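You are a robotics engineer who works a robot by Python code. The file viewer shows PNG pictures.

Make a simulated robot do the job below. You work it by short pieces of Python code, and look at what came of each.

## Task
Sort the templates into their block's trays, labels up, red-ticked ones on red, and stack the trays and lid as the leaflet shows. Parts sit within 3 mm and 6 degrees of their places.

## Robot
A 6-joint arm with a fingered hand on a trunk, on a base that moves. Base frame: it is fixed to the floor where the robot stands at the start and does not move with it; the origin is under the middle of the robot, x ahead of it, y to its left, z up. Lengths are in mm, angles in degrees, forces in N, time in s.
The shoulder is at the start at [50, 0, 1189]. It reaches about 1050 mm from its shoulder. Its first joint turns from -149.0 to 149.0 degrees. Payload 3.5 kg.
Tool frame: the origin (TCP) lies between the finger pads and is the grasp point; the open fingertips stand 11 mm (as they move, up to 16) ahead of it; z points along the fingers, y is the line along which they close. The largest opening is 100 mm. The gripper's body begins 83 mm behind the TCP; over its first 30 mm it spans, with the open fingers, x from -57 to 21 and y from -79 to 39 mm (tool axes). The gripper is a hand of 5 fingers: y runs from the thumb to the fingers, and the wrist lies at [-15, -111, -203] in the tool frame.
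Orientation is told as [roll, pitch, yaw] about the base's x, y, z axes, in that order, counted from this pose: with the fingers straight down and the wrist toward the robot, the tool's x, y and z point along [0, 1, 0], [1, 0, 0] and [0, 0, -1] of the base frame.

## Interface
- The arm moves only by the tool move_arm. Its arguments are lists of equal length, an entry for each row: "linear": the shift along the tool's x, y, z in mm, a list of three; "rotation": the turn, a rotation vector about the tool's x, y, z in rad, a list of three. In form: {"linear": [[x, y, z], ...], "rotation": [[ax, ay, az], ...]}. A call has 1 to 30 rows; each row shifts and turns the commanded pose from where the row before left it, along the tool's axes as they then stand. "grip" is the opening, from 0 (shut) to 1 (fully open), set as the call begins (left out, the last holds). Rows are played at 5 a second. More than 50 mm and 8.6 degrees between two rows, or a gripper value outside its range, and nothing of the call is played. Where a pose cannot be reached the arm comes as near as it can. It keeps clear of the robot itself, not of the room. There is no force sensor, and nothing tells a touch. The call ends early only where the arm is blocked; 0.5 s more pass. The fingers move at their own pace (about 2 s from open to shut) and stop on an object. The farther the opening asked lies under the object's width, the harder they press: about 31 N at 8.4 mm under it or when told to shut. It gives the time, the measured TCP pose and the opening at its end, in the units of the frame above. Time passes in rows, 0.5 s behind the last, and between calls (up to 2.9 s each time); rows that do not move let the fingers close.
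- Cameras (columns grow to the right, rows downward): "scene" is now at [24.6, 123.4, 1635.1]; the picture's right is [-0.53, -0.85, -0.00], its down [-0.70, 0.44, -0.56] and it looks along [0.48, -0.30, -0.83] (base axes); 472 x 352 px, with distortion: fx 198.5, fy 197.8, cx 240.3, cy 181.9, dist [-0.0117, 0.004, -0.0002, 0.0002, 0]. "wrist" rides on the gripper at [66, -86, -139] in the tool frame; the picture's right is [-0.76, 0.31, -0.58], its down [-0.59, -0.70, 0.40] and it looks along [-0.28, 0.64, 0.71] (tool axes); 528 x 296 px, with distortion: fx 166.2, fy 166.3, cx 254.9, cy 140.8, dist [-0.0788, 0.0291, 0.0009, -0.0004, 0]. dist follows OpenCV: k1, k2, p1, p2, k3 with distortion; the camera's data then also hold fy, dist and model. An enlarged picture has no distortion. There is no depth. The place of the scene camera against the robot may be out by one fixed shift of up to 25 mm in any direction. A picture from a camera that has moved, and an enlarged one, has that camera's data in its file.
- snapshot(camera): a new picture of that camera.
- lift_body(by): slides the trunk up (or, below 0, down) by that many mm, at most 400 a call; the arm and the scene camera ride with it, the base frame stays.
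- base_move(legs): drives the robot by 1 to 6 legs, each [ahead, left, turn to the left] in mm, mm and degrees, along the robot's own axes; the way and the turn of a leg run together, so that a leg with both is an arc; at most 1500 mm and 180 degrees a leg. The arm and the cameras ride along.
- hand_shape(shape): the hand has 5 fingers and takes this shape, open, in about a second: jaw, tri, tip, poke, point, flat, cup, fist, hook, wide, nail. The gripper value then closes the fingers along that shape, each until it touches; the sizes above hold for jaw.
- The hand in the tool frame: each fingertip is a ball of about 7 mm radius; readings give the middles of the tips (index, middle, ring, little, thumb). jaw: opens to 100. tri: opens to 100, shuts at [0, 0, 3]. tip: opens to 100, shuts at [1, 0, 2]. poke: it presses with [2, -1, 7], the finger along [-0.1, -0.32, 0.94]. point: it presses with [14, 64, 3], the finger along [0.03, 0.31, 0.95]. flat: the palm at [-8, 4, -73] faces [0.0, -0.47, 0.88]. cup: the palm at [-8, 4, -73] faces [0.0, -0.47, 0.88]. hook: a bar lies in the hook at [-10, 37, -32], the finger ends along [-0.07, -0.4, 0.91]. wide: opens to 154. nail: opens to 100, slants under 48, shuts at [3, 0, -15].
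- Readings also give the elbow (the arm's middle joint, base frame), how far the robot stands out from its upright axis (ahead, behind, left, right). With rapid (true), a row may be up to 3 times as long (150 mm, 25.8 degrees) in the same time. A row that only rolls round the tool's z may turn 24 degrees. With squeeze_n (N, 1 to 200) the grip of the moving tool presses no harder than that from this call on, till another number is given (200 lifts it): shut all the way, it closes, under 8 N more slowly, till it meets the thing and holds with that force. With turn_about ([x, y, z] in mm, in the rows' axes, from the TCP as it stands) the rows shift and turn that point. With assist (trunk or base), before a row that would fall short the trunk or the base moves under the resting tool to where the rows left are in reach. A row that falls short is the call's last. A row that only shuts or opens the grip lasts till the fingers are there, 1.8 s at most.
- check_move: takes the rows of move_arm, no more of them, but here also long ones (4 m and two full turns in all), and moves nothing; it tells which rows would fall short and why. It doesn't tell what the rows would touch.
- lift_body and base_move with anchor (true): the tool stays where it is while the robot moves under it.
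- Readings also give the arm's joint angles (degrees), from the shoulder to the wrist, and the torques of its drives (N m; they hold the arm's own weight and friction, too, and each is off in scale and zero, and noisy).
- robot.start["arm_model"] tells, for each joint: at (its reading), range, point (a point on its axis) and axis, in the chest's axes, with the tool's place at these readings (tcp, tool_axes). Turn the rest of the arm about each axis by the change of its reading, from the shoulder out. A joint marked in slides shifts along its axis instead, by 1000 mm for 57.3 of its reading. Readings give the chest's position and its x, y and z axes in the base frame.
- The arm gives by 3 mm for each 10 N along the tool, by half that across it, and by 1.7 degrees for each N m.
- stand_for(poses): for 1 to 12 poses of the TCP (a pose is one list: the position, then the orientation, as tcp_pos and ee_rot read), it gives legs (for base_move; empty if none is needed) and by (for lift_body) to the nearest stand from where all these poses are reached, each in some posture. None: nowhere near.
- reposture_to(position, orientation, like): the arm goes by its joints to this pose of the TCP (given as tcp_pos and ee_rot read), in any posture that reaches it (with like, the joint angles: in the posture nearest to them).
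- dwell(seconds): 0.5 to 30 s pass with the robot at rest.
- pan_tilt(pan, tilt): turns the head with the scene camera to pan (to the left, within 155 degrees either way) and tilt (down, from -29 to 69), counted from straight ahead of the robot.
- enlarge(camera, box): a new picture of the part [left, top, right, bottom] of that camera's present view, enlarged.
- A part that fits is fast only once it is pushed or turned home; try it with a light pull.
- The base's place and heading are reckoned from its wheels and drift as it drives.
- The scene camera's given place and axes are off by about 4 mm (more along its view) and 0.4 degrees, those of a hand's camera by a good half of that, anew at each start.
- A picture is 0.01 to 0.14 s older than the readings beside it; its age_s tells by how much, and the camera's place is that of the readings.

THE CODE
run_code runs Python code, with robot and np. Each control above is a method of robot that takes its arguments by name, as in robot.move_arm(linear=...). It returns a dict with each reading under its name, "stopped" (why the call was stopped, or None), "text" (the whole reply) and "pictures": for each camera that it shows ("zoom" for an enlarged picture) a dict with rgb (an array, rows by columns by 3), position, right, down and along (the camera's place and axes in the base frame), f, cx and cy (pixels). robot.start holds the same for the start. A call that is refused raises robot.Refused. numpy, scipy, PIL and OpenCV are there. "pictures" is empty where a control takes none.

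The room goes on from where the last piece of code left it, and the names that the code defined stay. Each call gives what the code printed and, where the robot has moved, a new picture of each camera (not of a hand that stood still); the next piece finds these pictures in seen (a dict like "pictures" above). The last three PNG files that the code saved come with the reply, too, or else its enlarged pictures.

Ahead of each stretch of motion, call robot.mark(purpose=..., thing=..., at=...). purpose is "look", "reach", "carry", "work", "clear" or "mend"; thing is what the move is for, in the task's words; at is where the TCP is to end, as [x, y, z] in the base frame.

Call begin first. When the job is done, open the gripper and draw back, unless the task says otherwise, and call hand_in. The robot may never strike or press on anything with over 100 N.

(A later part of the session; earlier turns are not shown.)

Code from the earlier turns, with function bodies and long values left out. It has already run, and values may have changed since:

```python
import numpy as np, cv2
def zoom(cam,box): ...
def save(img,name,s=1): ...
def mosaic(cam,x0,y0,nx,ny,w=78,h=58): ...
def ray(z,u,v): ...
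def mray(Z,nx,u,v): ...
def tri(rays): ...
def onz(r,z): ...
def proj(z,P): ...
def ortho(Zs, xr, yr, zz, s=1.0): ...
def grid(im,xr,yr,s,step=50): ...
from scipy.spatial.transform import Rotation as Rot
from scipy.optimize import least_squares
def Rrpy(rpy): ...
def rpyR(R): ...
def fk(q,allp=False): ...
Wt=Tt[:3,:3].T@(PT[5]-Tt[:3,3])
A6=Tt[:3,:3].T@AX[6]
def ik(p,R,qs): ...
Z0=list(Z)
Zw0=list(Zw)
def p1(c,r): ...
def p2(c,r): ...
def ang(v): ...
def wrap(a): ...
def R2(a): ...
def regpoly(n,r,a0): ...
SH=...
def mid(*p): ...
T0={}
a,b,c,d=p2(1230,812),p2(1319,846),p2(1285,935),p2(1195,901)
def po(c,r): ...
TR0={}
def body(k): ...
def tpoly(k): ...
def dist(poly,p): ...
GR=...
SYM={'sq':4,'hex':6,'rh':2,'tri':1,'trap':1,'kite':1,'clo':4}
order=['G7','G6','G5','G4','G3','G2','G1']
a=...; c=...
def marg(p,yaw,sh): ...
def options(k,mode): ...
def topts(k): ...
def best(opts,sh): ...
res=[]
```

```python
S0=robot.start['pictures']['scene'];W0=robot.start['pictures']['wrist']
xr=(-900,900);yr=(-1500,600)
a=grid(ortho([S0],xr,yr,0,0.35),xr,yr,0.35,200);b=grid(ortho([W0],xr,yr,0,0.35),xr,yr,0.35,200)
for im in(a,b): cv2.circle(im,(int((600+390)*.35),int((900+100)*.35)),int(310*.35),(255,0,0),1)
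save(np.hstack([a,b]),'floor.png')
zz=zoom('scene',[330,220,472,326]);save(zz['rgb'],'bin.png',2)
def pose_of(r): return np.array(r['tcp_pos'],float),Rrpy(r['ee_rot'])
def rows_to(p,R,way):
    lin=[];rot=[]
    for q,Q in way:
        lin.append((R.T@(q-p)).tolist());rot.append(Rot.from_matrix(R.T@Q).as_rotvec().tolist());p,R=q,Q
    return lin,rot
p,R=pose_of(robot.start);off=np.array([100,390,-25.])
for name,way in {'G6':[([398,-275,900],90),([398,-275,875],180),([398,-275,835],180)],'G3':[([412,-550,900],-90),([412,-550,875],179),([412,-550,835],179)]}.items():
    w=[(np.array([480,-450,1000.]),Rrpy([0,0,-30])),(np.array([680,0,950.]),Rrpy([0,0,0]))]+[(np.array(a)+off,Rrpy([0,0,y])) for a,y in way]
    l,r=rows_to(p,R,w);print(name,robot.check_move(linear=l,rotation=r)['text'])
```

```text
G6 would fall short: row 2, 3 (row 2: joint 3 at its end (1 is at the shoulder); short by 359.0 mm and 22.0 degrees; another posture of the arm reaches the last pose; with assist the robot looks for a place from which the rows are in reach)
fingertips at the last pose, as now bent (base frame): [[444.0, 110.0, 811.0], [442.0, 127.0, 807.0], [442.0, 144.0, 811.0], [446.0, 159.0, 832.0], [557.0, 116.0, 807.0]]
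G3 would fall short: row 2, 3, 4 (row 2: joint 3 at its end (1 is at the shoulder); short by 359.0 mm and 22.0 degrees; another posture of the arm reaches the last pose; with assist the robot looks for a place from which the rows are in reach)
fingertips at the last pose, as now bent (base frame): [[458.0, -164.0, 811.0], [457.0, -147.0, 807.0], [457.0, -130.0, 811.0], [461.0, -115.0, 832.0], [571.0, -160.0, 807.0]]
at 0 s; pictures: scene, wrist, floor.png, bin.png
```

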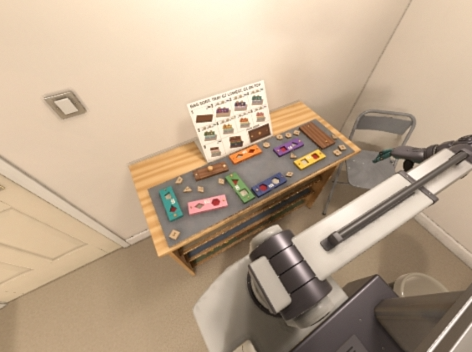

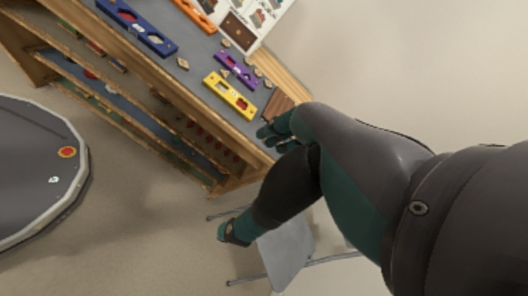

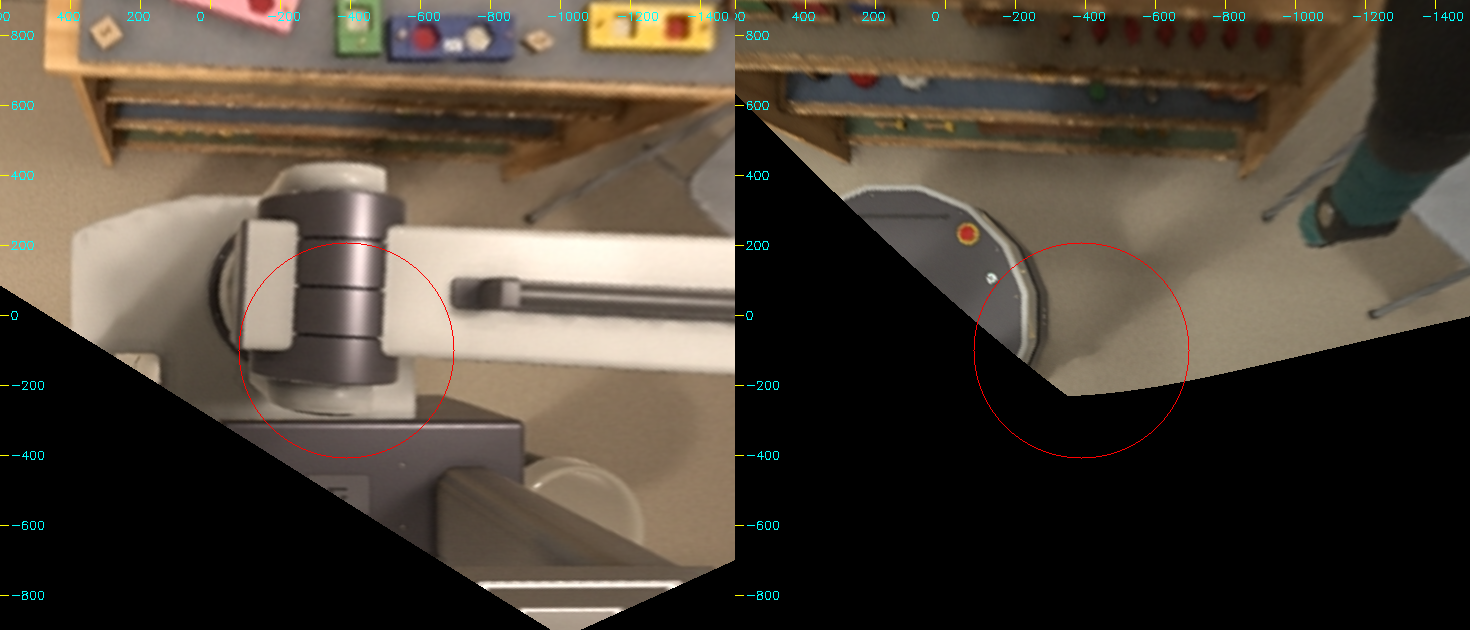

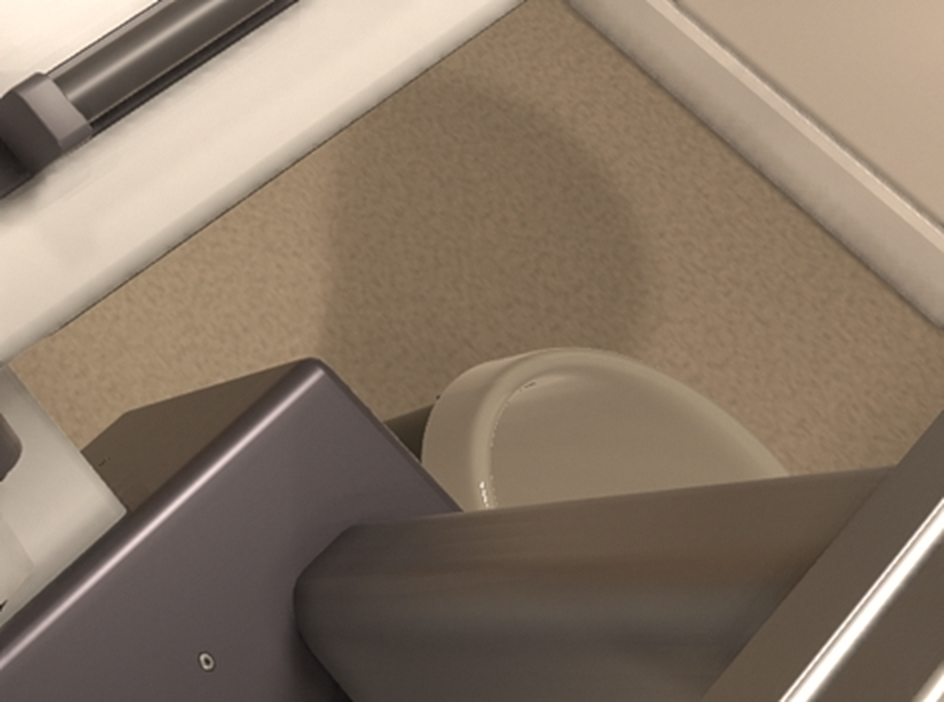

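```python
def polar(p,yaw,sh):
    w=np.array(p,float)+Rrpy([0,0,yaw])@Wt-sh;az=ang(w)
    return np.array([az,np.hypot(w[0],w[1]),w[2],wrap(yaw-az)])
def unpolar(c,sh):
    yaw=c[0]+c[3];w=sh+np.r_[R2(c[0])@[c[1],0],c[2]]
    return w-Rrpy([0,0,yaw])@Wt,yaw
p,R=pose_of(robot.start);sh=np.array([50,0,1189.])
for name,(xy,y) in {'G6':([398,-275],180),'G3':([412,-550],179)}.items():
  for zz in (835,870):
    tgt=np.r_[xy,zz]+off
    c0=polar(p,0,sh);c1=polar(tgt,y,sh)
    w=[unpolar(c0+(c1-c0)*t,sh) for t in np.linspace(0,1,13)[1:]]
    l,r=rows_to(p,R,[(a,Rrpy([0,0,b])) for a,b in w]);print(name,zz,c1.round(),robot.check_move(linear=l,rotation=r)['text'][:250])
```

```text
G6 835 [  13.  574. -176.  167.] every row is in reach
fingertips at the last pose, as now bent (base frame): [[445.0, 110.0, 811.0], [443.0, 127.0, 807.0], [443.0, 144.0, 811.0], [447.0, 159.0, 832.0], [558.0, 116.0, 807.0]]
G6 870 [  13.  574. -141.  167.] every row is in reach
fingertips at the last pose, as now bent (base frame): [[445.0, 110.0, 846.0], [443.0, 127.0, 842.0], [443.0, 144.0, 846.0], [447.0, 159.0, 867.0], [558.0, 116.0, 843.0]]
G3 835 [ -14.  592. -176. -167.] every row is in reach
fingertips at the last pose, as now bent (base frame): [[458.0, -164.0, 811.0], [456.0, -147.0, 807.0], [457.0, -130.0, 811.0], [461.0, -115.0, 832.0], [571.0, -160.0, 807.0]]
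G3 870 [ -14.  592. -141. -167.] every row is in reach
fingertips at the last pose, as now bent (base frame): [[458.0, -164.0, 846.0], [456.0, -147.0, 842.0], [457.0, -130.0, 846.0], [461.0, -115.0, 867.0], [571.0, -160.0, 843.0]]
at 0 s; pictures: scene, wrist
```

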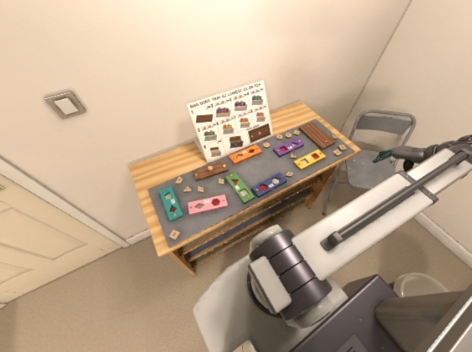

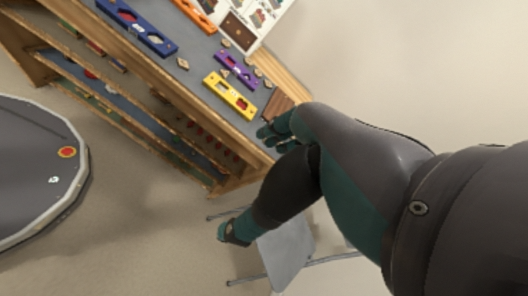

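```python
robot.mark(purpose='reach',thing='tray G7 (stand before the middle of the table)',at=[27,-997,1052])
r=robot.base_move(legs=[[-100,-390,0]]);print(r['text'])
r=robot.lift_body(by=22);print(r['text'])
r=robot.hand_shape(shape='tri');print(r['text'])
last=r
```

```text
time_s: 2.8
tcp_pos: [26.2, -995.1, 1029.8]
ee_rot: [0.1, -0.2, 0.1]
opening: 99.8
shape: jaw
fingertips: [[5.4, 54.6, 0.0], [-11.4, 57.7, 3.4], [-27.7, 56.8, 0.0], [-42.6, 52.5, -20.6], [-0.1, -58.8, 3.1]]
joint angles: [92.8, 94.2, 0.0, 8.1, 37.1, -95.1, -89.7]
joint torques: [-0.57, 17.84, -1.26, 1.89, 0.71, -0.14, -0.12]
elbow: [-75.7, -907.4, 1226.1]
trunk travel left (down, up): [-684.0, 26.0]
robot x, y, heading: [-102.9, -386.3, 0.1]
stands out: [310.0, 311.0, 310.0, 670.0]
chest position: [-105.4, -391.2, 1189.1]
chest axes: [[1.0, 0.002, 0.0024], [-0.002, 1.0, 0.0022], [-0.0024, -0.0022, 1.0]]
head pan, tilt: [-32.0, 56.0]
time_s: 3.4
tcp_pos: [26.5, -993.8, 1031.1]
ee_rot: [0.0, -0.2, 0.1]
opening: 99.8
shape: jaw
fingertips: [[5.4, 54.6, 0.0], [-11.4, 57.7, 3.4], [-27.7, 56.8, 0.0], [-42.6, 52.5, -20.6], [-0.1, -58.8, 3.1]]
joint angles: [92.9, 94.2, 0.0, 8.2, 37.1, -95.1, -89.7]
joint torques: [-0.24, 17.53, -1.02, 2.57, 0.73, -0.12, -0.15]
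elbow: [-74.5, -906.3, 1225.2]
trunk travel left (down, up): [-684.0, 26.0]
robot x, y, heading: [-102.8, -386.0, 0.1]
stands out: [310.0, 310.0, 310.0, 669.0]
chest position: [-104.4, -388.3, 1189.2]
chest axes: [[1.0, 0.002, 0.0019], [-0.002, 1.0, 0.0007], [-0.0019, -0.0007, 1.0]]
head pan, tilt: [-32.0, 56.0]
stopped: the arm was blocked (arm near the robot's body); the commanded pose is now the measured one
time_s: 4.3
tcp_pos: [26.6, -993.6, 1031.2]
ee_rot: [0.0, -0.2, 0.1]
opening: 99.8
shape: tri
fingertips: [[8.6, 55.4, 0.2], [-9.6, 57.1, 3.6], [-23.3, -15.6, -35.5], [-34.8, -13.3, -40.8], [-0.1, -58.8, 3.1]]
joint angles: [92.9, 94.2, 0.0, 8.2, 37.1, -95.1, -89.7]
joint torques: [-0.54, 17.41, -1.18, 2.47, 0.69, -0.17, -0.15]
elbow: [-74.5, -906.3, 1225.2]
trunk travel left (down, up): [-684.0, 26.0]
robot x, y, heading: [-100.5, -388.2, 0.2]
stands out: [310.0, 310.0, 310.0, 669.0]
chest position: [-104.3, -388.1, 1189.2]
chest axes: [[1.0, 0.002, 0.0019], [-0.002, 1.0, 0.0007], [-0.0019, -0.0007, 1.0]]
head pan, tilt: [-32.0, 56.0]
at 4 s; pictures: scene, wrist
```

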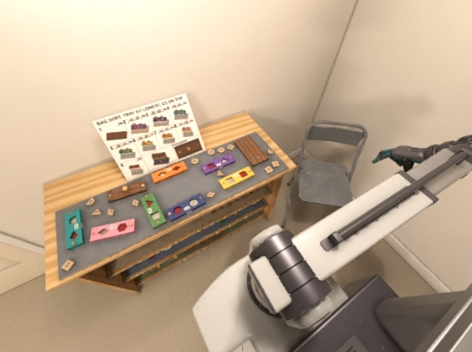

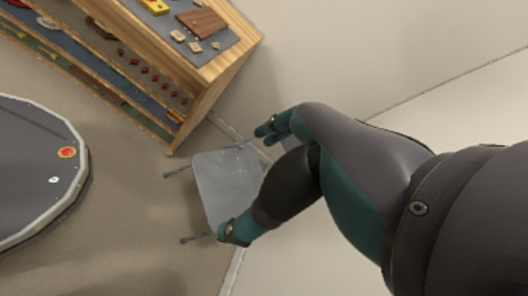

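```python
S1=seen['scene'];W1=seen['wrist'];rd1=last
print({k:v for k,v in S1.items() if k!='rgb'});print({k:v for k,v in W1.items() if k!='rgb'})
m1,Z1=mosaic('scene',40,112,4,3,w=66,h=56)
save(m1,'m1.png',0.8)
p,R=pose_of(last)
tips=np.array(last['fingertips'])
ims=[];TIPZ=[]
for i in (0,4):
    uv,w=proj(W1,p+R@tips[i])
    z=zoom('wrist',[int(uv[0]-44),int(uv[1]-25),int(uv[0]+44),int(uv[1]+25)]);im=z['rgb'].copy();TIPZ.append(z)
    for t in tips:
        uv,w=proj(z,p+R@t);cv2.circle(im,tuple(np.round(uv*16).astype(int)),int(16*7*z['f']/w),(255,0,0),1,cv2.LINE_AA,4)
    ims.append(im)
save(np.vstack(ims),'tips.png',2)
```

```text
{'position': array([ -78.1, -263.6, 1635.1]), 'right': array([-0.5288, -0.8487, -0.0016]), 'down': array([-0.7026,  0.4388, -0.5601]), 'along': array([ 0.4761, -0.2951, -0.8284]), 'f': 198.5, 'cx': 240.3, 'cy': 181.9, 'fy': 197.8, 'dist': array([-0.0117,  0.004 , -0.0002,  0.0002,  0.    ]), 'model': 'radial', 'age_s': 0.024}
{'position': array([ -59.7, -927.9, 1170.9]), 'right': array([ 0.3079, -0.7577,  0.5754]), 'down': array([-0.701 , -0.5895, -0.4012]), 'along': array([ 0.6432, -0.2799, -0.7128]), 'f': 166.2, 'cx': 254.9, 'cy': 140.8, 'fy': 166.3, 'dist': array([-0.0788,  0.0291,  0.0009, -0.0004,  0.    ]), 'model': 'radial', 'age_s': 0.036}
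at 4 s; pictures: m1.png, tips.png
```

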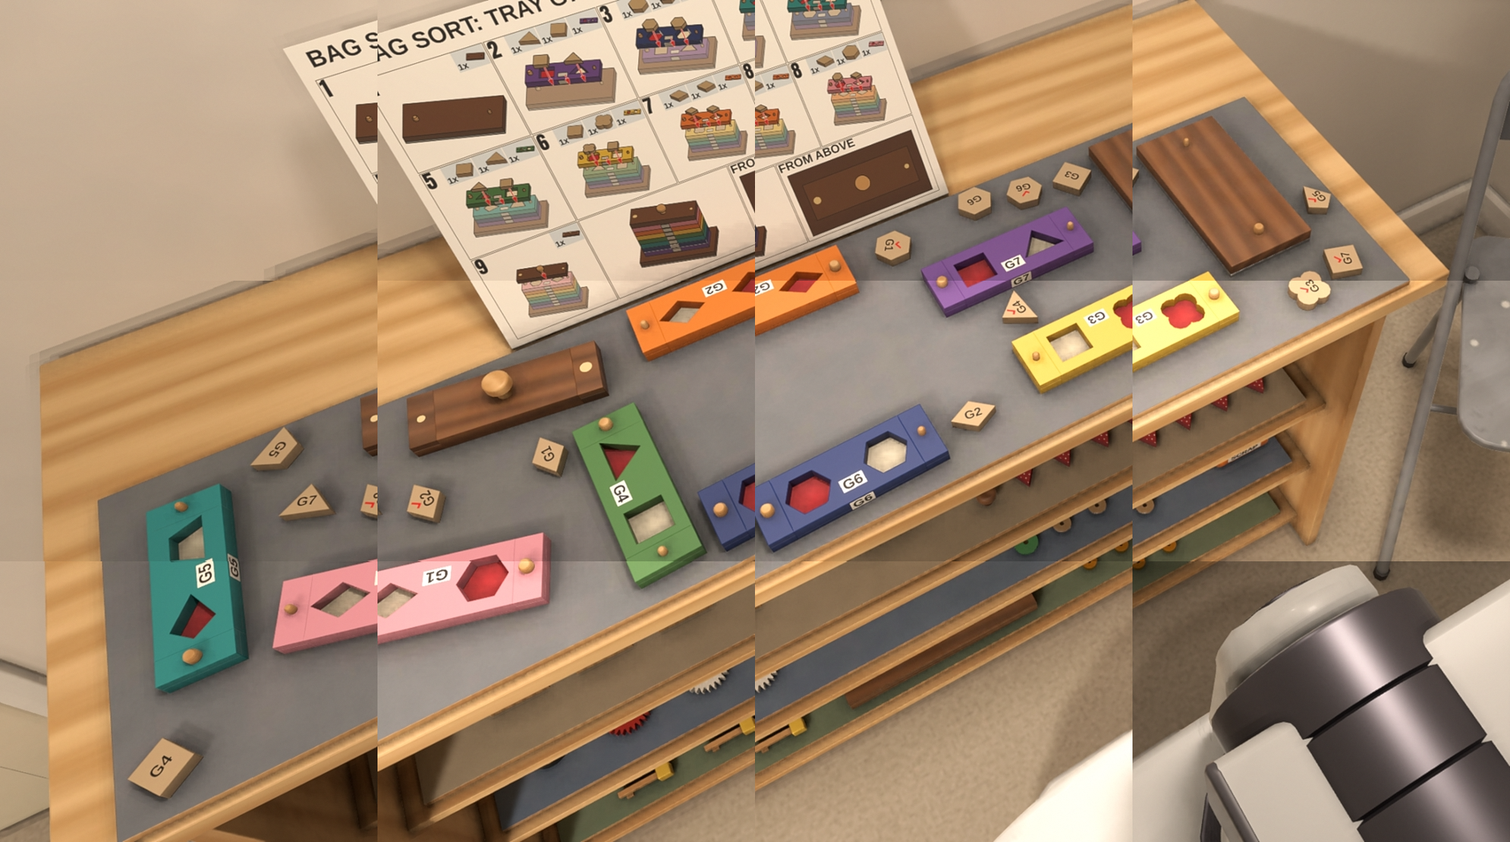

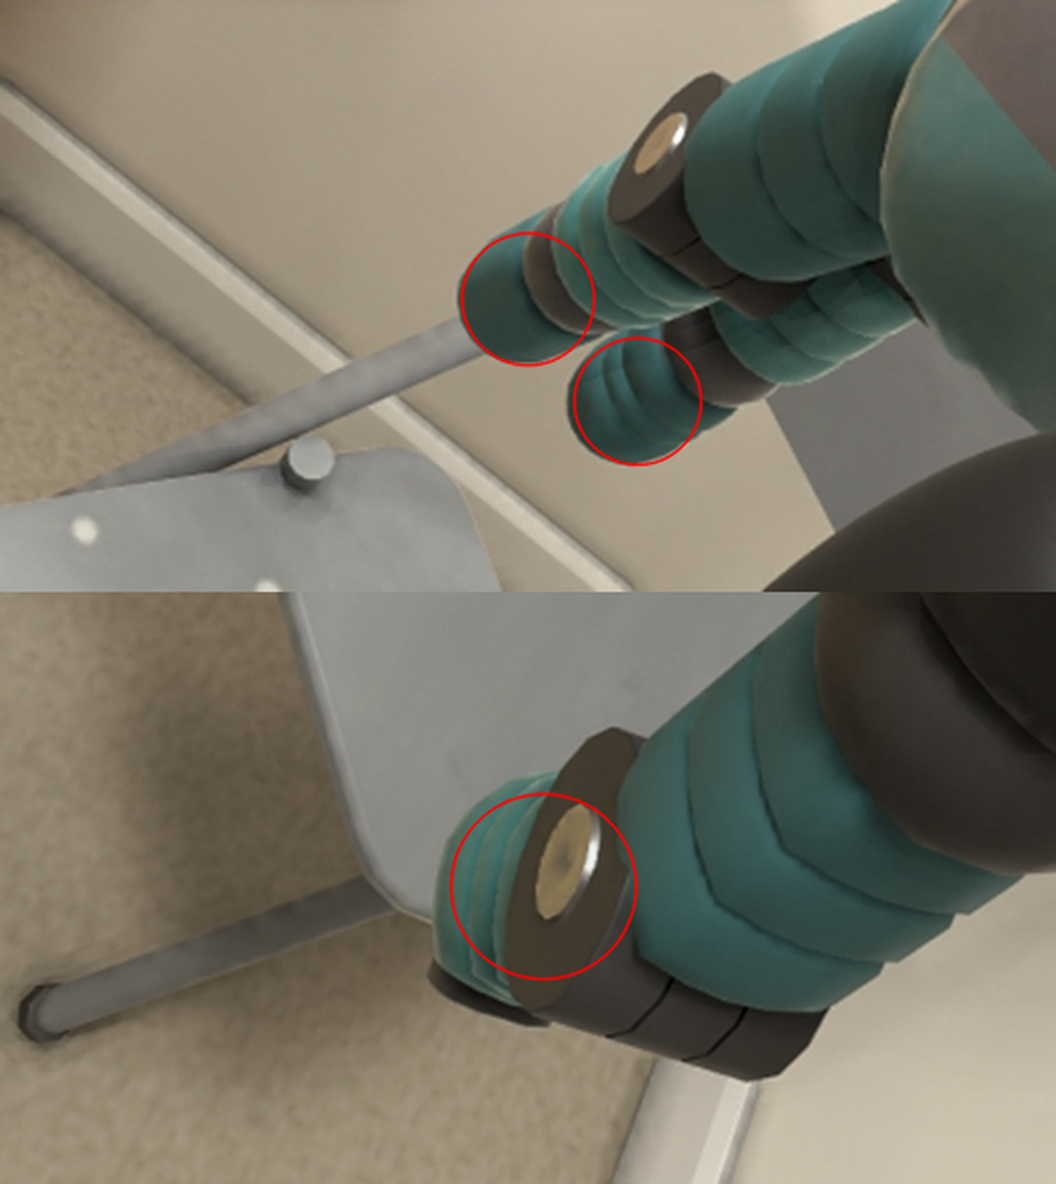

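```python
from scipy.ndimage import map_coordinates, gaussian_filter1d
P={'z0':np.array([828.]),'T':np.array([14.]),'t':np.array([10.]),'Tb':np.array([14.]),'Tl':np.array([14.]),'LW':np.array([170.,58]),'LWb':np.array([200.,100]),'pu':np.array([37.]),'cl':np.array([1.]),
 'sq':np.array([16.]),'hex':np.array([20.7]),'rh':np.array([22.,15]),'tri':np.array([21.,14,14]),'trap':np.array([21,11.3,12.5]),'kite':np.array([19.2,19.2,-4,15.8]),'clo':np.array([8.,10.]),
 'sr':np.zeros(3),'st':np.zeros(3),'wr':np.zeros(3),'wt':np.zeros(3),'odo':np.zeros(3)}
SHAPE={k:v[0] for k,v in T0.items()}
for k,v in T0.items(): P[k]=np.r_[v[1],v[2]]
for k,v in TR0.items(): P[k]=np.r_[v[0],v[1]]
def offs(poly,d):
    e=np.roll(poly,-1,0)-poly;n=np.stack([e[:,1],-e[:,0]],1);n/=np.linalg.norm(n,axis=1)[:,None];m=np.roll(n,1,0)
    return poly+d*(n+m)/(1+(n*m).sum(1))[:,None]
def shape(s,P,d=0):
    a=P[s]
    if s=='sq': q=regpoly(4,a[0]*2**.5,45)
    if s=='hex': q=regpoly(6,a[0],0)
    if s=='rh': q=np.array([[a[0],0],[0,a[1]],[-a[0],0],[0,-a[1]]])
    if s=='tri': q=np.array([[a[0],-a[1]],[0,a[1]],[-a[0],-a[1]]])
    if s=='trap': q=np.array([[a[0],-a[2]],[a[1],a[2]],[-a[1],a[2]],[-a[0],-a[2]]])
    if s=='kite': q=np.array([[a[0],0],[a[2],a[3]],[-a[0],0],[a[2],-a[3]]])
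    if s=='clo':
        c,r=a[0],a[1]+d;h=45+np.degrees(np.arcsin(min(1,np.sqrt(max(r*r-c*c,0))/r)))
        return np.array([R2(90*i)@(np.array([c,c])+R2(45+t)@[r,0]) for i in range(4) for t in np.linspace(-h,h,8)[:-1]])
    return offs(q,d) if d else q
def rect(lw): return np.array([[1,1],[-1,1],[-1,-1],[1,-1]])*lw/2
def pocket(k,P):
    s=SHAPE[k];return shape(s,P,P['cl'][0])+np.array([-P['pu'][0] if k[2]=='r' else P['pu'][0],0])+P.get('o'+s,np.zeros(2))
for s in('tri','trap','kite'): P['o'+s]=np.zeros(2)
def segs_of(poly,z): 
    a=np.c_[poly,np.full(len(poly),z)];return np.stack([a,np.roll(a,-1,0)],1)
def model(k,P):
    # segments in the part's frame, z=0 at its top; kind 0 top outline, 1 bottom outline, 2 pocket rim
    if k in SHAPE: q=shape(SHAPE[k],P);h=P['t'][0]
    elif k=='base': q=rect(P['LWb']);h=P['Tb'][0]
    else: q=rect(P['LW']);h=P['Tl' if k=='lid' else 'T'][0]
    S=[segs_of(q,0),segs_of(q,-h)];K=[0]*len(q)+[1]*len(q)
    if k in order:
        for w in 'rw': q=pocket(k+w,P);S.append(segs_of(q,0));K+=[2]*len(q)
    return np.concatenate(S),np.array(K),h
def posemat(k,P,h):
    a=P[k]
    if len(a)==3: return Rot.from_euler('z',a[2],degrees=True).as_matrix(),np.r_[a[:2],P['z0'][0]+h]
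    return Rot.from_euler('zxy',[a[2],a[4],a[5]],degrees=True).as_matrix(),np.r_[a[:2],a[3]]
def wsegs(k,P):
    S,K,h=model(k.split('#')[0],P);R,t=posemat(k,P,h);return S@R.T+t,K
def cam(z,P):
    Rc=np.array([z['right'],z['down'],z['along']]).T;c=z['cam']
    pos=z['position']+Rc@P[c+'t'];Rc=Rc@Rot.from_rotvec(np.radians(P[c+'r'])).as_matrix()
    if z.get('stand')==0:
        Q=Rot.from_euler('z',P['odo'][2],degrees=True).as_matrix();pos=Q@pos+np.r_[P['odo'][:2],0];Rc=Q@Rc
    if z.get('view') in P:
        a=P[z['view']];pos=pos+a[:3];Rc=Rot.from_rotvec(np.radians(a[3:])).as_matrix()@Rc
    return pos,Rc
def pj(z,X,P,C=None):
    pos,Rc=C or cam(z,P);d=(X-pos)@Rc
    return np.array([z['cx'],z['cy']])+z['f']*d[...,:2]/d[...,2:3]
def fixed(z,P):
    pos,Rc=cam(z,P);o=dict(z);o.update(position=pos,right=Rc[:,0],down=Rc[:,1],along=Rc[:,2]);return o
def edges(z,k,P,rng,kinds=(0,1,2),step=4,mask=None,thr=4):
    S,K=wsegs(k,P);C=cam(z,P);U=pj(z,S,P,C);h,w=z['rgb'].shape[:2]
    if 'fl' not in z: z['fl']=z['rgb'].astype(np.float32)
    I=[];UV=[];ts=np.arange(-rng-2,rng+2.01,0.5)
    for i in range(len(S)):
        if K[i] not in kinds or ((S[i]-C[0])@C[1][:,2]).min()<20: continue
        e=S[i,1]-S[i,0]
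        if K[i]==1:
            nn=np.array([e[1],-e[0],0]);v=C[0]-S[i,0]
            if nn@v/np.linalg.norm(nn)/np.linalg.norm(v)<0.12: continue
        a,b=U[i];L=np.linalg.norm(b-a)
        if L<2: continue
        tn=(b-a)/L;n=np.array([-tn[1],tn[0]]);m=min(max(3,rng*0.7),L*0.3)
        s=np.arange(m,L-m+1e-6,max(step,L/60)) if SHAPE.get(k.split('#')[0])!='clo' and L>12 else np.array([L/2])
        c=a+s[:,None]*tn;mg=rng+3
        c=c[(c[:,0]>mg)&(c[:,0]<w-1-mg)&(c[:,1]>mg)&(c[:,1]<h-1-mg)]
        if mask is not None and len(c): c=c[~mask[c[:,1].astype(int),c[:,0].astype(int)]]
        if not len(c): continue
        G=c[:,None,None,:]+ts[None,:,None,None]*n+np.array([-1.5,-.5,.5,1.5])[None,None,:,None]*tn
        pr=np.stack([map_coordinates(z['fl'][...,ch],[G[...,1],G[...,0]],order=1,mode='nearest').mean(2) for ch in range(3)],-1)
        g=np.linalg.norm(gaussian_filter1d(pr,1.4,axis=1,order=1,mode='nearest'),axis=2)*2
        pk=np.zeros_like(g);pk[:,1:-1]=g[:,1:-1]*((g[:,1:-1]>=g[:,2:])&(g[:,1:-1]>g[:,:-2])&(g[:,1:-1]>thr));pk[:,np.abs(ts)>rng]=0
        j=(np.sqrt(pk)*np.exp(-0.5*(ts/(rng*0.6))**2)).argmax(1)
        for q in range(len(c)):
            jj=j[q]
            if pk[q,jj]<=0: continue
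            y0,y1,y2=g[q,jj-1:jj+2];dt=0.5*(y0-y2)/(y0-2*y1+y2)*0.5
            I.append(i);UV.append(c[q]+n*(ts[jj]+dt))
    return (z,k,np.array(I,int),np.array(UV).reshape(-1,2))
def resid(obs,P):
    out=[];cs={};cc={}
    for z,k,I,UV in obs:
        if k not in cs: cs[k]=wsegs(k,P)[0]
        key=z.get('view',id(z))
        if key not in cc: cc[key]=cam(z,P)
        U=pj(z,cs[k][I],P,cc[key]);e=U[:,1]-U[:,0];d=UV-U[:,0]
        out.append((e[:,0]*d[:,1]-e[:,1]*d[:,0])/np.linalg.norm(e,axis=1))
    return out
def solve(obs,P,free,prior={},fs=0.5,nf=15,extra=None):
    obs=[o for o in obs if len(o[2])]
    free=[(f,list(range(len(P[f])))) if isinstance(f,str) else f for f in free]
    def put(x):
        Q=dict(P);i=0
        for f,ix in free: a=Q[f].copy();a[ix]=x[i:i+len(ix)];Q[f]=a;i+=len(ix)
        return Q
    x0=np.concatenate([P[f][ix] for f,ix in free]);x=x0.copy()
    def fun(x):
        Q=put(x);r=np.concatenate(resid(obs,Q))
        pr=[np.atleast_1d((Q[f]-m)/s) for f,(m,s) in prior.items()]+([extra(Q)] if extra else [])
        return r,(np.concatenate(pr) if pr else np.zeros(0))
    for it in range(nf):
        r,pr=fun(x)
        if it%3==0:
            J=np.array([np.concatenate(fun(x+1e-3*e))-np.r_[r,pr] for e in np.eye(len(x))]).T/1e-3
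        w=np.r_[1/(1+(r/fs)**2),np.ones(len(pr))];H=J.T@(J*w[:,None])+1e-6*np.eye(len(x))
        dx=-np.linalg.solve(H,J.T@(w*np.r_[r,pr]));x+=dx
        if np.abs(dx).max()<2e-3: break
    r,pr=fun(x);P.update(put(x))
    return np.median(np.abs(r)),np.mean(np.abs(r)<1),len(r)
def draw(z,ks,P,obs=None,s=2,kinds=(0,1,2)):
    im=cv2.resize(z['rgb'],None,fx=s,fy=s,interpolation=cv2.INTER_CUBIC);C=cam(z,P)
    for k in ks:
        S,K=wsegs(k,P);U=(pj(z,S,P,C)+0.5)*s-0.5
        for u,kk,sg in zip(U,K,S):
            e=sg[1]-sg[0]
            if kk not in kinds or (kk==1 and np.array([e[1],-e[0],0])@(C[0]-sg[0])<0) or np.abs(u).max()>2e4 or ((sg-C[0])@C[1][:,2]).min()<20: continue
            cv2.line(im,tuple(np.round(u[0]*16).astype(int)),tuple(np.round(u[1]*16).astype(int)),[(0,255,0),(255,0,255),(0,255,255)][kk],1,cv2.LINE_AA,4)
    for o in obs or []:
        if o[0] is z:
            for u in o[3]: cv2.circle(im,tuple(np.round((u+.5)*s-.5).astype(int)),1,(255,0,0),-1)
    return im
def tag(z,c,view,stand=1): z.update(cam=c,view=view,stand=stand);return z
def shot(full,X,view,mag=6):
    c='s' if full['rgb'].shape[1]==472 else 'w';H,W=full['rgb'].shape[:2]
    uv,_=proj(full,X);w,h=W/mag,H/mag
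    x0=float(np.clip(uv[0]-w/2,0,W-w));y0=float(np.clip(uv[1]-h/2,0,H-h))
    return tag(zoom('scene' if c=='s' else 'wrist',[int(round(x0)),int(round(y0)),int(round(x0))+int(round(w)),int(round(y0))+int(round(h))]),c,view)
for z in Z0: tag(z,'s','vs0',0)
for z in Zw0: tag(z,'w','vw0',0)
ALL=list(T0)+order+['lid','base']
Zs1={k:shot(S1,np.r_[P[k][:2],840],'vs1') for k in ALL}
Zw1=shot(W1,np.array([450,-730,840.]),'vw1')
save(np.vstack([np.hstack([draw(Zs1[k],ALL,P,s=1) for k in row]) for row in (['G5','G1','G4'],['G6','G7','base'])]),'a.png')
save(draw(Zw1,ALL,P),'b.png')
```

```text
at 4 s; pictures: a.png, b.png
```

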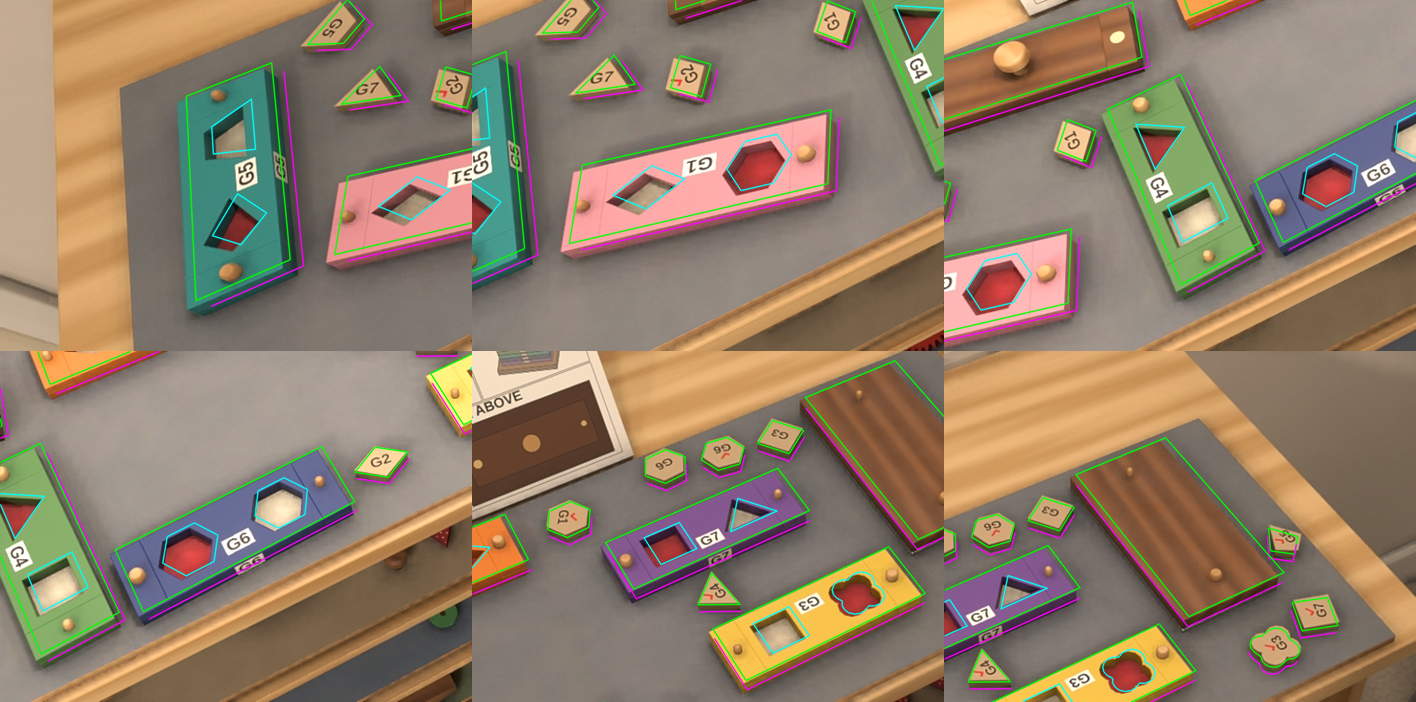

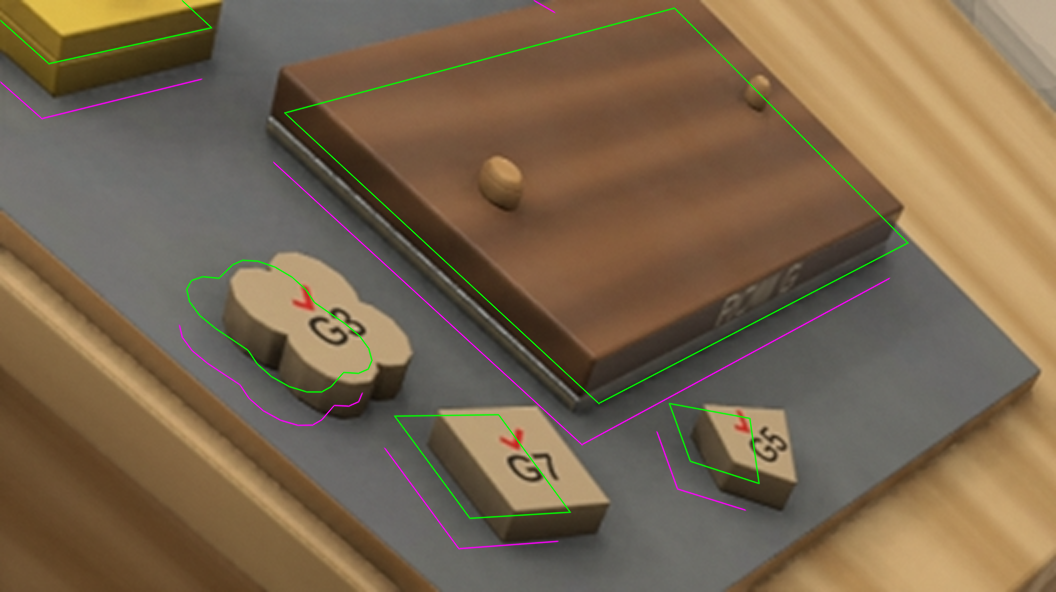

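```python
for z in Z1: tag(z,'s','vs1')
def mt(Zs,nx,u,v,s=1):
    u/=s;v/=s;h,w=Zs[0]['rgb'].shape[:2];i,j=int(u//w),int(v//h);return Zs[j*nx+i],np.array([u-i*w,v-j*h])
s0=lambda u,v:mt(Z0,3,u,v);w0=lambda u,v:mt(Zw0,2,u,v);s1=lambda u,v:mt(Z1,4,u,v,0.8);w1=lambda u,v:(Zw1,np.array([u/2,v/2]))
PTS=[[s0(1152,500),w0(673,676),s1(1214,292)],[s0(1024,567),w0(433,472),s1(1035,355)],[s0(896,487),w0(488,325),s1(941,280)],[s0(1025,429),w0(698,505),s1(1070,224)],
[s0(769,470),w0(430,169),s1(834,264)],[s0(917,645),w0(183,274),s1(921,429)],[s0(965,629),w0(263,386),s1(973,412)],[s0(903,404),w0(655,375),s1(974,201)],[s0(1007,378),w0(768,508),s1(1072,176)],
[s0(213,722),s1(180,504)],[s0(273,877),s1(191,655)],[s0(567,784),s1(526,564)],[s0(1187,432),s1(1258,226),w1(500,176)],[s0(1080,338),s1(1186,140),w1(758,86)],[s0(1284,465),s1(1344,258),w1(524,458)],[s0(1253,497),s1(1309,287),w1(320,318)]]
def f(x):
    Q=dict(P);Q.update(st=x[:3],sr=x[3:6],odo=x[6:9],wt=x[9:12],wr=x[12:15]);r=[]
    X=[]
    for ob in PTS:
        p,e=tri([ray(fixed(z,Q),*u) for z,u in ob]);X.append(p)
        for z,u in ob: r+=list(pj(z,p,Q)-u)
    f.X=np.array(X)
    return np.r_[r,x[:3]/15,x[3:6]/0.3,x[6:8]/10,x[8]/0.5,x[9:12]/1,x[12:15]/0.15]
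s=least_squares(f,np.zeros(15),loss='soft_l1');x=s.x;print(x.round(2),np.sqrt(np.mean(s.fun**2)));print(f.X.round(1))
Pold=dict(P);P.update(st=x[:3],sr=x[3:6],odo=x[6:9],wt=x[9:12],wr=x[12:15])
```

```text
[-8.38 -3.97  7.34  0.22  0.42 -0.1  -2.06  0.39  0.13  0.01  0.04 -0.04
  0.02 -0.03 -0.  ] 0.5539642276915553
[[ 417.8 -623.5  848.5]
 [ 420.1 -475.5  849. ]
 [ 548.1 -439.7  850.2]
 [ 544.9 -587.6  849. ]
 [ 625.6 -356.8  848.9]
 [ 404.  -348.1  849.1]
 [ 400.5 -397.2  839.5]
 [ 636.6 -520.7  839.2]
 [ 613.1 -629.   839.1]
 [ 633.6  159.7  846.3]
 [ 485.8  169.1  845.9]
 [ 442.6  -45.2  845.9]
 [ 459.8 -706.4  855.3]
 [ 606.1 -711.   855.6]
 [ 388.1 -764.6  841.7]
 [ 376.7 -711.6  840.9]]
at 4 s; pictures: none, as the robot has not moved
```

```python
P['z0']=np.array([829.]);P['Tb']=np.array([18.])
for k in ALL:
    uv=pj(Z0[4],np.r_[P[k][:2],840],Pold);X=onz(ray(fixed(Z0[4],P),*uv),840 if k!='base' else 846);P[k]=np.r_[X[:2],P[k][2]]
def inview(z,k,P,mg=0):
    u=pj(z,wsegs(k,P)[0].reshape(-1,3),P);h,w=z['rgb'].shape[:2]
    return np.mean((u[:,0]>mg)&(u[:,0]<w-mg)&(u[:,1]>mg)&(u[:,1]<h-mg))
def pairs0():
    pr=[]
    for k in ALL:
        pr.append((Zs1[k],k));pr.append((max(Z0,key=lambda z:inview(z,k,P,8)+0.1*inview(z,k,P,40)),k))
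    return pr
PR=pairs0()
for rng in (5,3):
    for k in ALL:
        obs=[edges(z,kk,P,rng,kinds=(0,2)) for z,kk in PR if kk==k];r=solve(obs,P,[k],fs=1.0)
        if rng==3: print(k,P[k].round(1),np.round(r,2))
save(np.vstack([np.hstack([draw(Zs1[k],ALL,P,s=1) for k in row]) for row in (['G5','G1','G4'],['G6','G7','base'],['lid','G2','G3r'])]),'a.png')
save(np.vstack([np.hstack([draw(Zw0[i],ALL,P,s=1) for i in row]) for row in ([0,1],[2,3],[4,5])]+[np.hstack([draw(Zw1,ALL,P,s=1)]*2)]),'b.png')
```

```text
G4w [409.8 203.3 -53.4] [ 0.39  0.76 92.  ]
G5w [653.5  82.3 128.8] [ 0.27  0.92 64.  ]
G7w [ 587.8   68.4 -112.6] [ 0.35  1.   67.  ]
G2r [553.2  17.4   9.9] [ 0.39  0.76 54.  ]
G1w [542.1 -88.    3.9] [ 0.35  0.87 54.  ]
G1r [ 626.  -419.8  -91.8] [ 0.43  0.98 49.  ]
G6w [ 637.2 -521.1  -89.2] [ 0.48  0.98 45.  ]
G6r [ 622.5 -574.5 -103.2] [ 0.41  0.96 46.  ]
G3w [ 613.6 -629.7   35. ] [ 0.19  1.   50.  ]
G4r [ 484.3 -486.5    5.7] [ 0.1  1.  52. ]
G2w [ 400.2 -397.4  -99.1] [ 0.37  1.   48.  ]
G3r [ 377.1 -713.4   -1.1] [ 0.25  1.   56.  ]
G7r [ 388.7 -765.8  -19.9] [ 0.27  1.   58.  ]
G5r [ 472.2 -794.     4.5] [ 0.5   0.88 40.  ]
G7 [ 547.  -514.   -91.3] [2.90e-01 8.60e-01 3.37e+02]
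G6 [ 403.8 -274.8  -89.6] [3.60e-01 9.40e-01 4.06e+02]
G5 [557.8 164.1  -3.5] [  0.42   0.94 419.  ]
G4 [ 466.1 -144.5 -178.9] [2.10e-01 8.60e-01 3.73e+02]
G3 [ 418.9 -550.2   88.7] [2.90e-01 1.00e+00 3.57e+02]
G2 [ 627.9 -283.1   88. ] [2.80e-01 1.00e+00 3.46e+02]
G1 [462.4  25.4  72.9] [4.20e-01 8.80e-01 4.38e+02]
lid [625.3 -73.1  81. ] [8.0e-02 9.9e-01 2.1e+02]
base [ 534.2 -710.3   -1.8] [2.30e-01 1.00e+00 2.47e+02]
at 4 s; pictures: a.png, b.png
```

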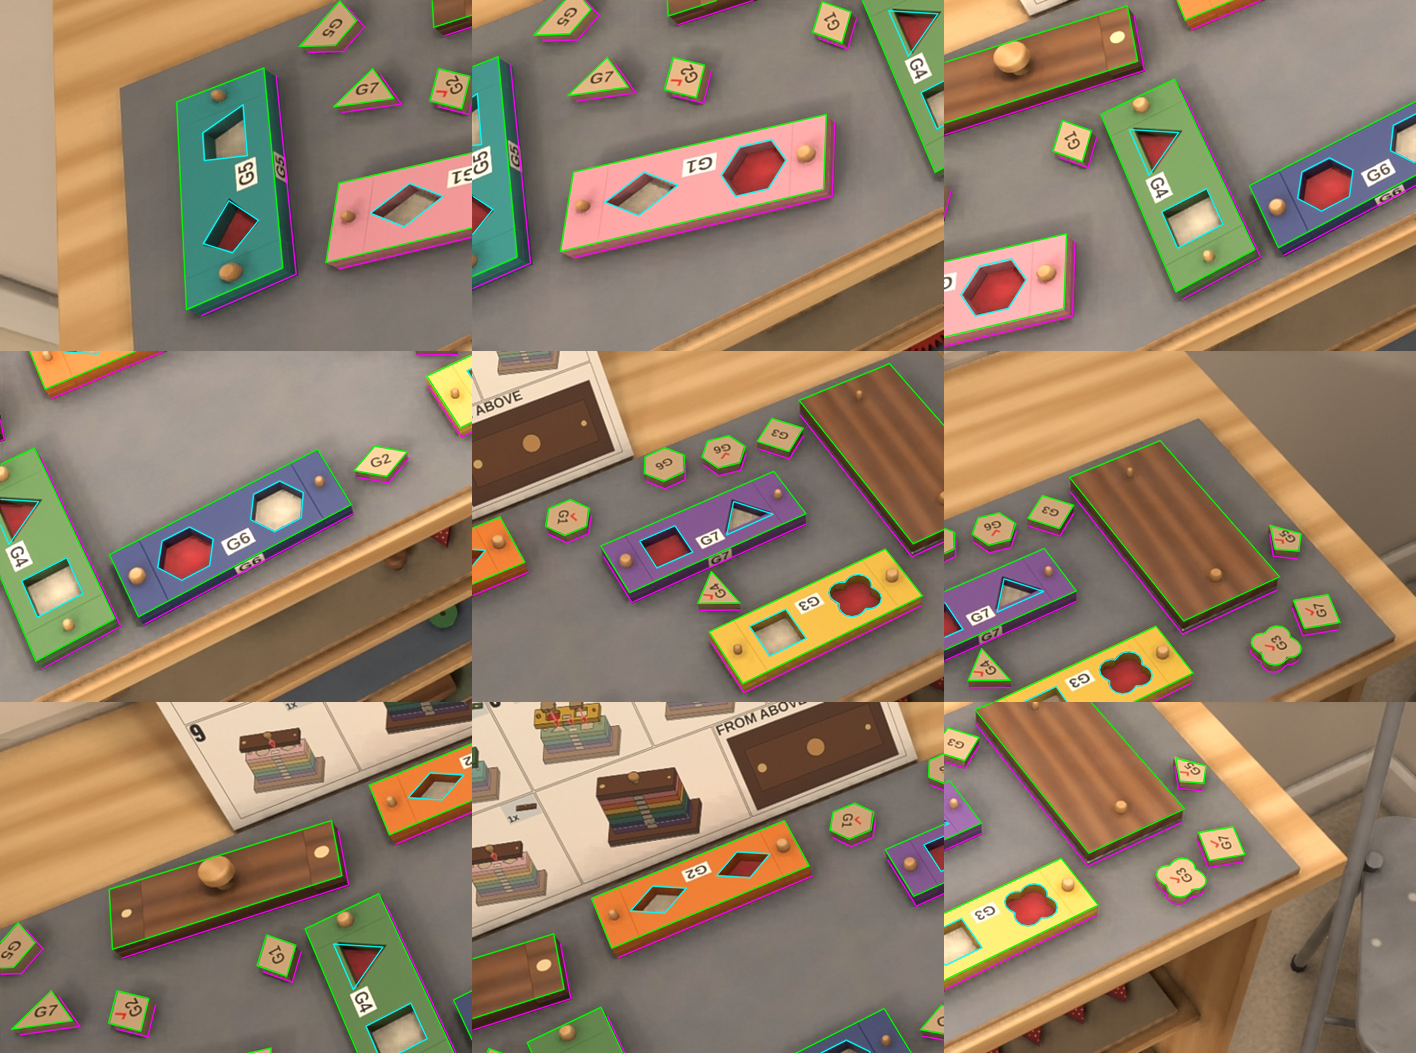

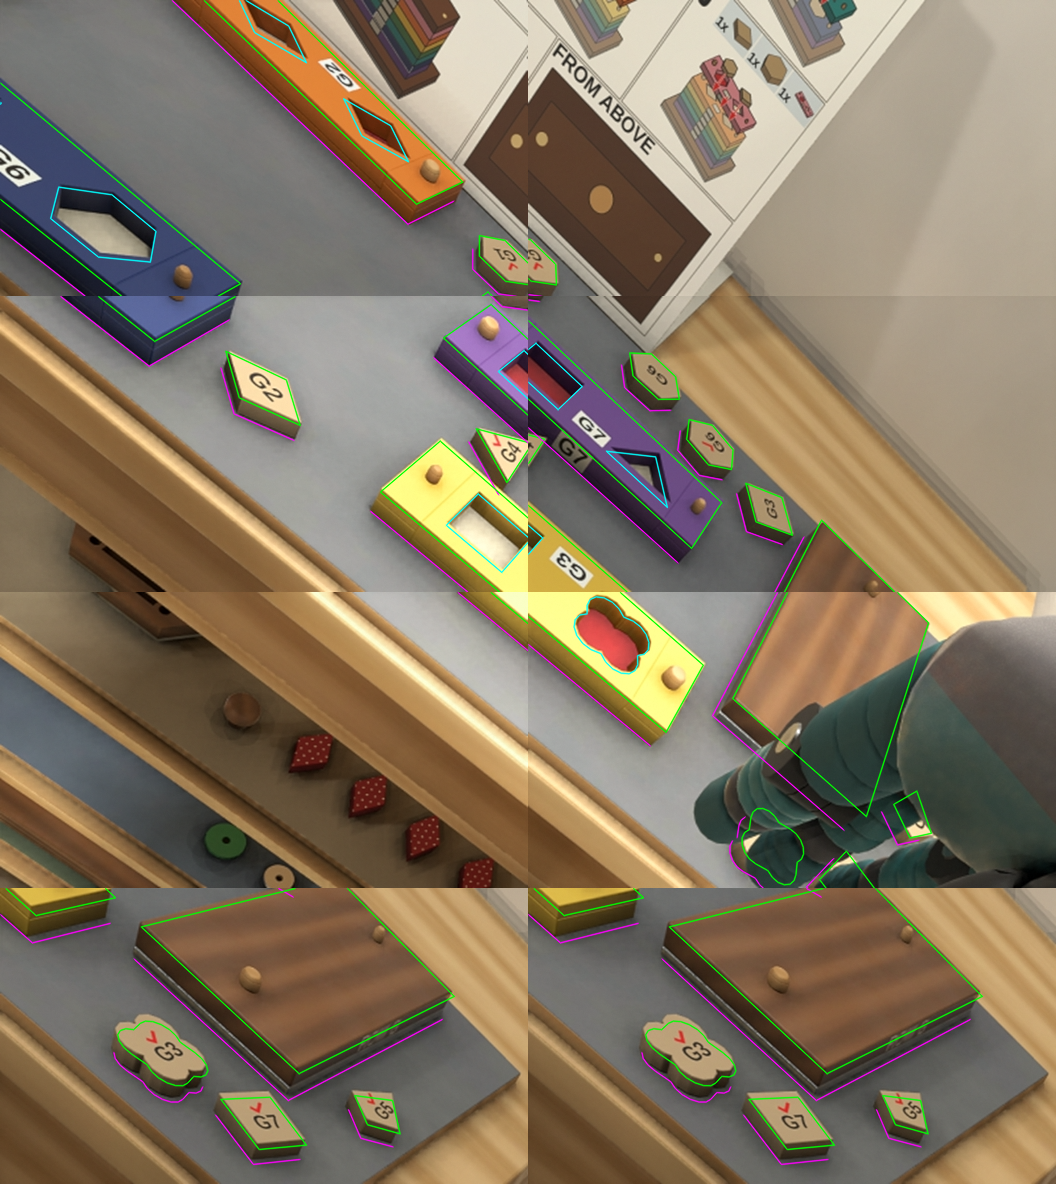

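```python
for v in('vs0','vs1','vw0','vw1'): P[v]=np.zeros(6)
PRw=[(Zw0[0],'G2'),(Zw0[0],'G6'),(Zw0[2],'G2w'),(Zw0[2],'G3'),(Zw0[3],'G7'),(Zw0[3],'G6w'),(Zw0[3],'G6r'),(Zw0[3],'G3w'),(Zw0[5],'G3')]
PRw1=[(Zw1,k) for k in('base','G3r','G7r','G5r')]
for rng in(8,5):
    obs=[edges(z,k,P,rng,kinds=(0,)) for z,k in PRw1];print(solve(obs,P,['vw1'],prior={'vw1':(0,np.r_[1,1,1,.3,.3,.3])},fs=1.5),P['vw1'].round(2))
DIMS=['T','t','Tb','Tl','LW','LWb','pu','cl','sq','hex','rh',('tri',[0,1]),'trap',('kite',[0,2,3]),'clo','otri','otrap','okite']
VP=np.r_[.3,.3,.3,.06,.06,.06]
PRI={'st':(0,15),'sr':(0,.3),'wt':(0,1.2),'wr':(0,.15),'odo':(0,np.r_[8,8,.4])}
import time;t0=time.time()
for rng in(3,2.5):
    obs=[edges(z,k,P,rng,step=6) for z,k in PR+PRw+PRw1]
    pri={k:(m,s/4) for k,(m,s) in {**PRI,**{v:(0,VP) for v in('vs0','vs1','vw0','vw1')}}.items()}
    print(solve(obs,P,ALL+DIMS+['z0']+list(pri),prior={k:(m,s*2) for k,(m,s) in pri.items()},nf=6),time.time()-t0)
np.set_printoptions(suppress=True,linewidth=160)
for k in P: print(k,P[k].round(2))
```

```text
(np.float64(0.3220393099713595), np.float64(0.8253968253968254), 252) [-1.57 -3.35 -1.47  0.11 -0.03  0.05]
(np.float64(0.21655565956057699), np.float64(0.9198473282442748), 262) [-2.52 -2.67 -0.58  0.21  0.06 -0.16]
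(np.float64(0.11887786460600491), np.float64(0.969530907496712), 4562) 5.036661863327026
(np.float64(0.11383056355561366), np.float64(0.9857502095557418), 4772) 9.935728073120117
z0 [829.07]
T [15.85]
t [10.95]
Tb [18.46]
Tl [15.63]
LW [170.2   58.09]
LWb [199.15  99.11]
pu [37.04]
cl [0.88]
sq [16.07]
hex [20.16]
rh [21.58 14.54]
tri [21.2  14.05 14.  ]
trap [21.02 10.93 12.18]
kite [19.83 19.2  -6.8  16.14]
clo [ 7.53 10.8 ]
sr [ 0.07  0.32 -0.05]
st [-7.75 -6.79  5.56]
wr [-0.01 -0.1  -0.01]
wt [-0.01  0.06 -0.05]
odo [-3.08  0.33  0.29]
G4w [410.16 206.19 -53.42]
G5w [654.04  84.7  129.05]
G7w [ 588.25   70.8  -112.64]
G2r [553.5   19.54   9.96]
G1w [542.32 -86.11   3.94]
G1r [ 625.96 -417.82  -90.85]
G6w [ 637.14 -519.11  -86.93]
G6r [ 622.28 -572.43 -102.13]
G3w [ 613.18 -627.34   34.83]
G4r [ 484.33 -484.84    5.74]
G2w [ 400.17 -396.01  -98.91]
G3r [ 377.27 -711.49    0.44]
G7r [ 388.92 -763.76  -19.81]
G5r [ 473.58 -791.65    5.1 ]
G5 [557.36 166.46  -3.49]
G1 [462.11  27.36  72.92]
G4 [ 465.74 -142.67 -178.78]
G6 [ 403.33 -273.01  -89.56]
G2 [ 627.32 -281.14   87.98]
G7 [ 546.5  -511.67  -91.41]
G3 [ 418.57 -548.01   88.74]
lid [625.17 -71.06  80.85]
base [ 534.26 -708.36   -1.65]
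otri [-0.05  3.02]
otrap [0.07 0.06]
okite [1.86 0.02]
vs0 [-0.01 -0.08  0.07 -0.02 -0.02 -0.04]
vs1 [ 0.02  0.08 -0.07  0.01  0.03  0.04]
vw0 [ 0.01  0.08  0.05  0.03 -0.01  0.05]
vw1 [-0.01 -0.08 -0.05 -0.02  0.02 -0.04]
at 4 s; pictures: none, as the robot has not moved
```

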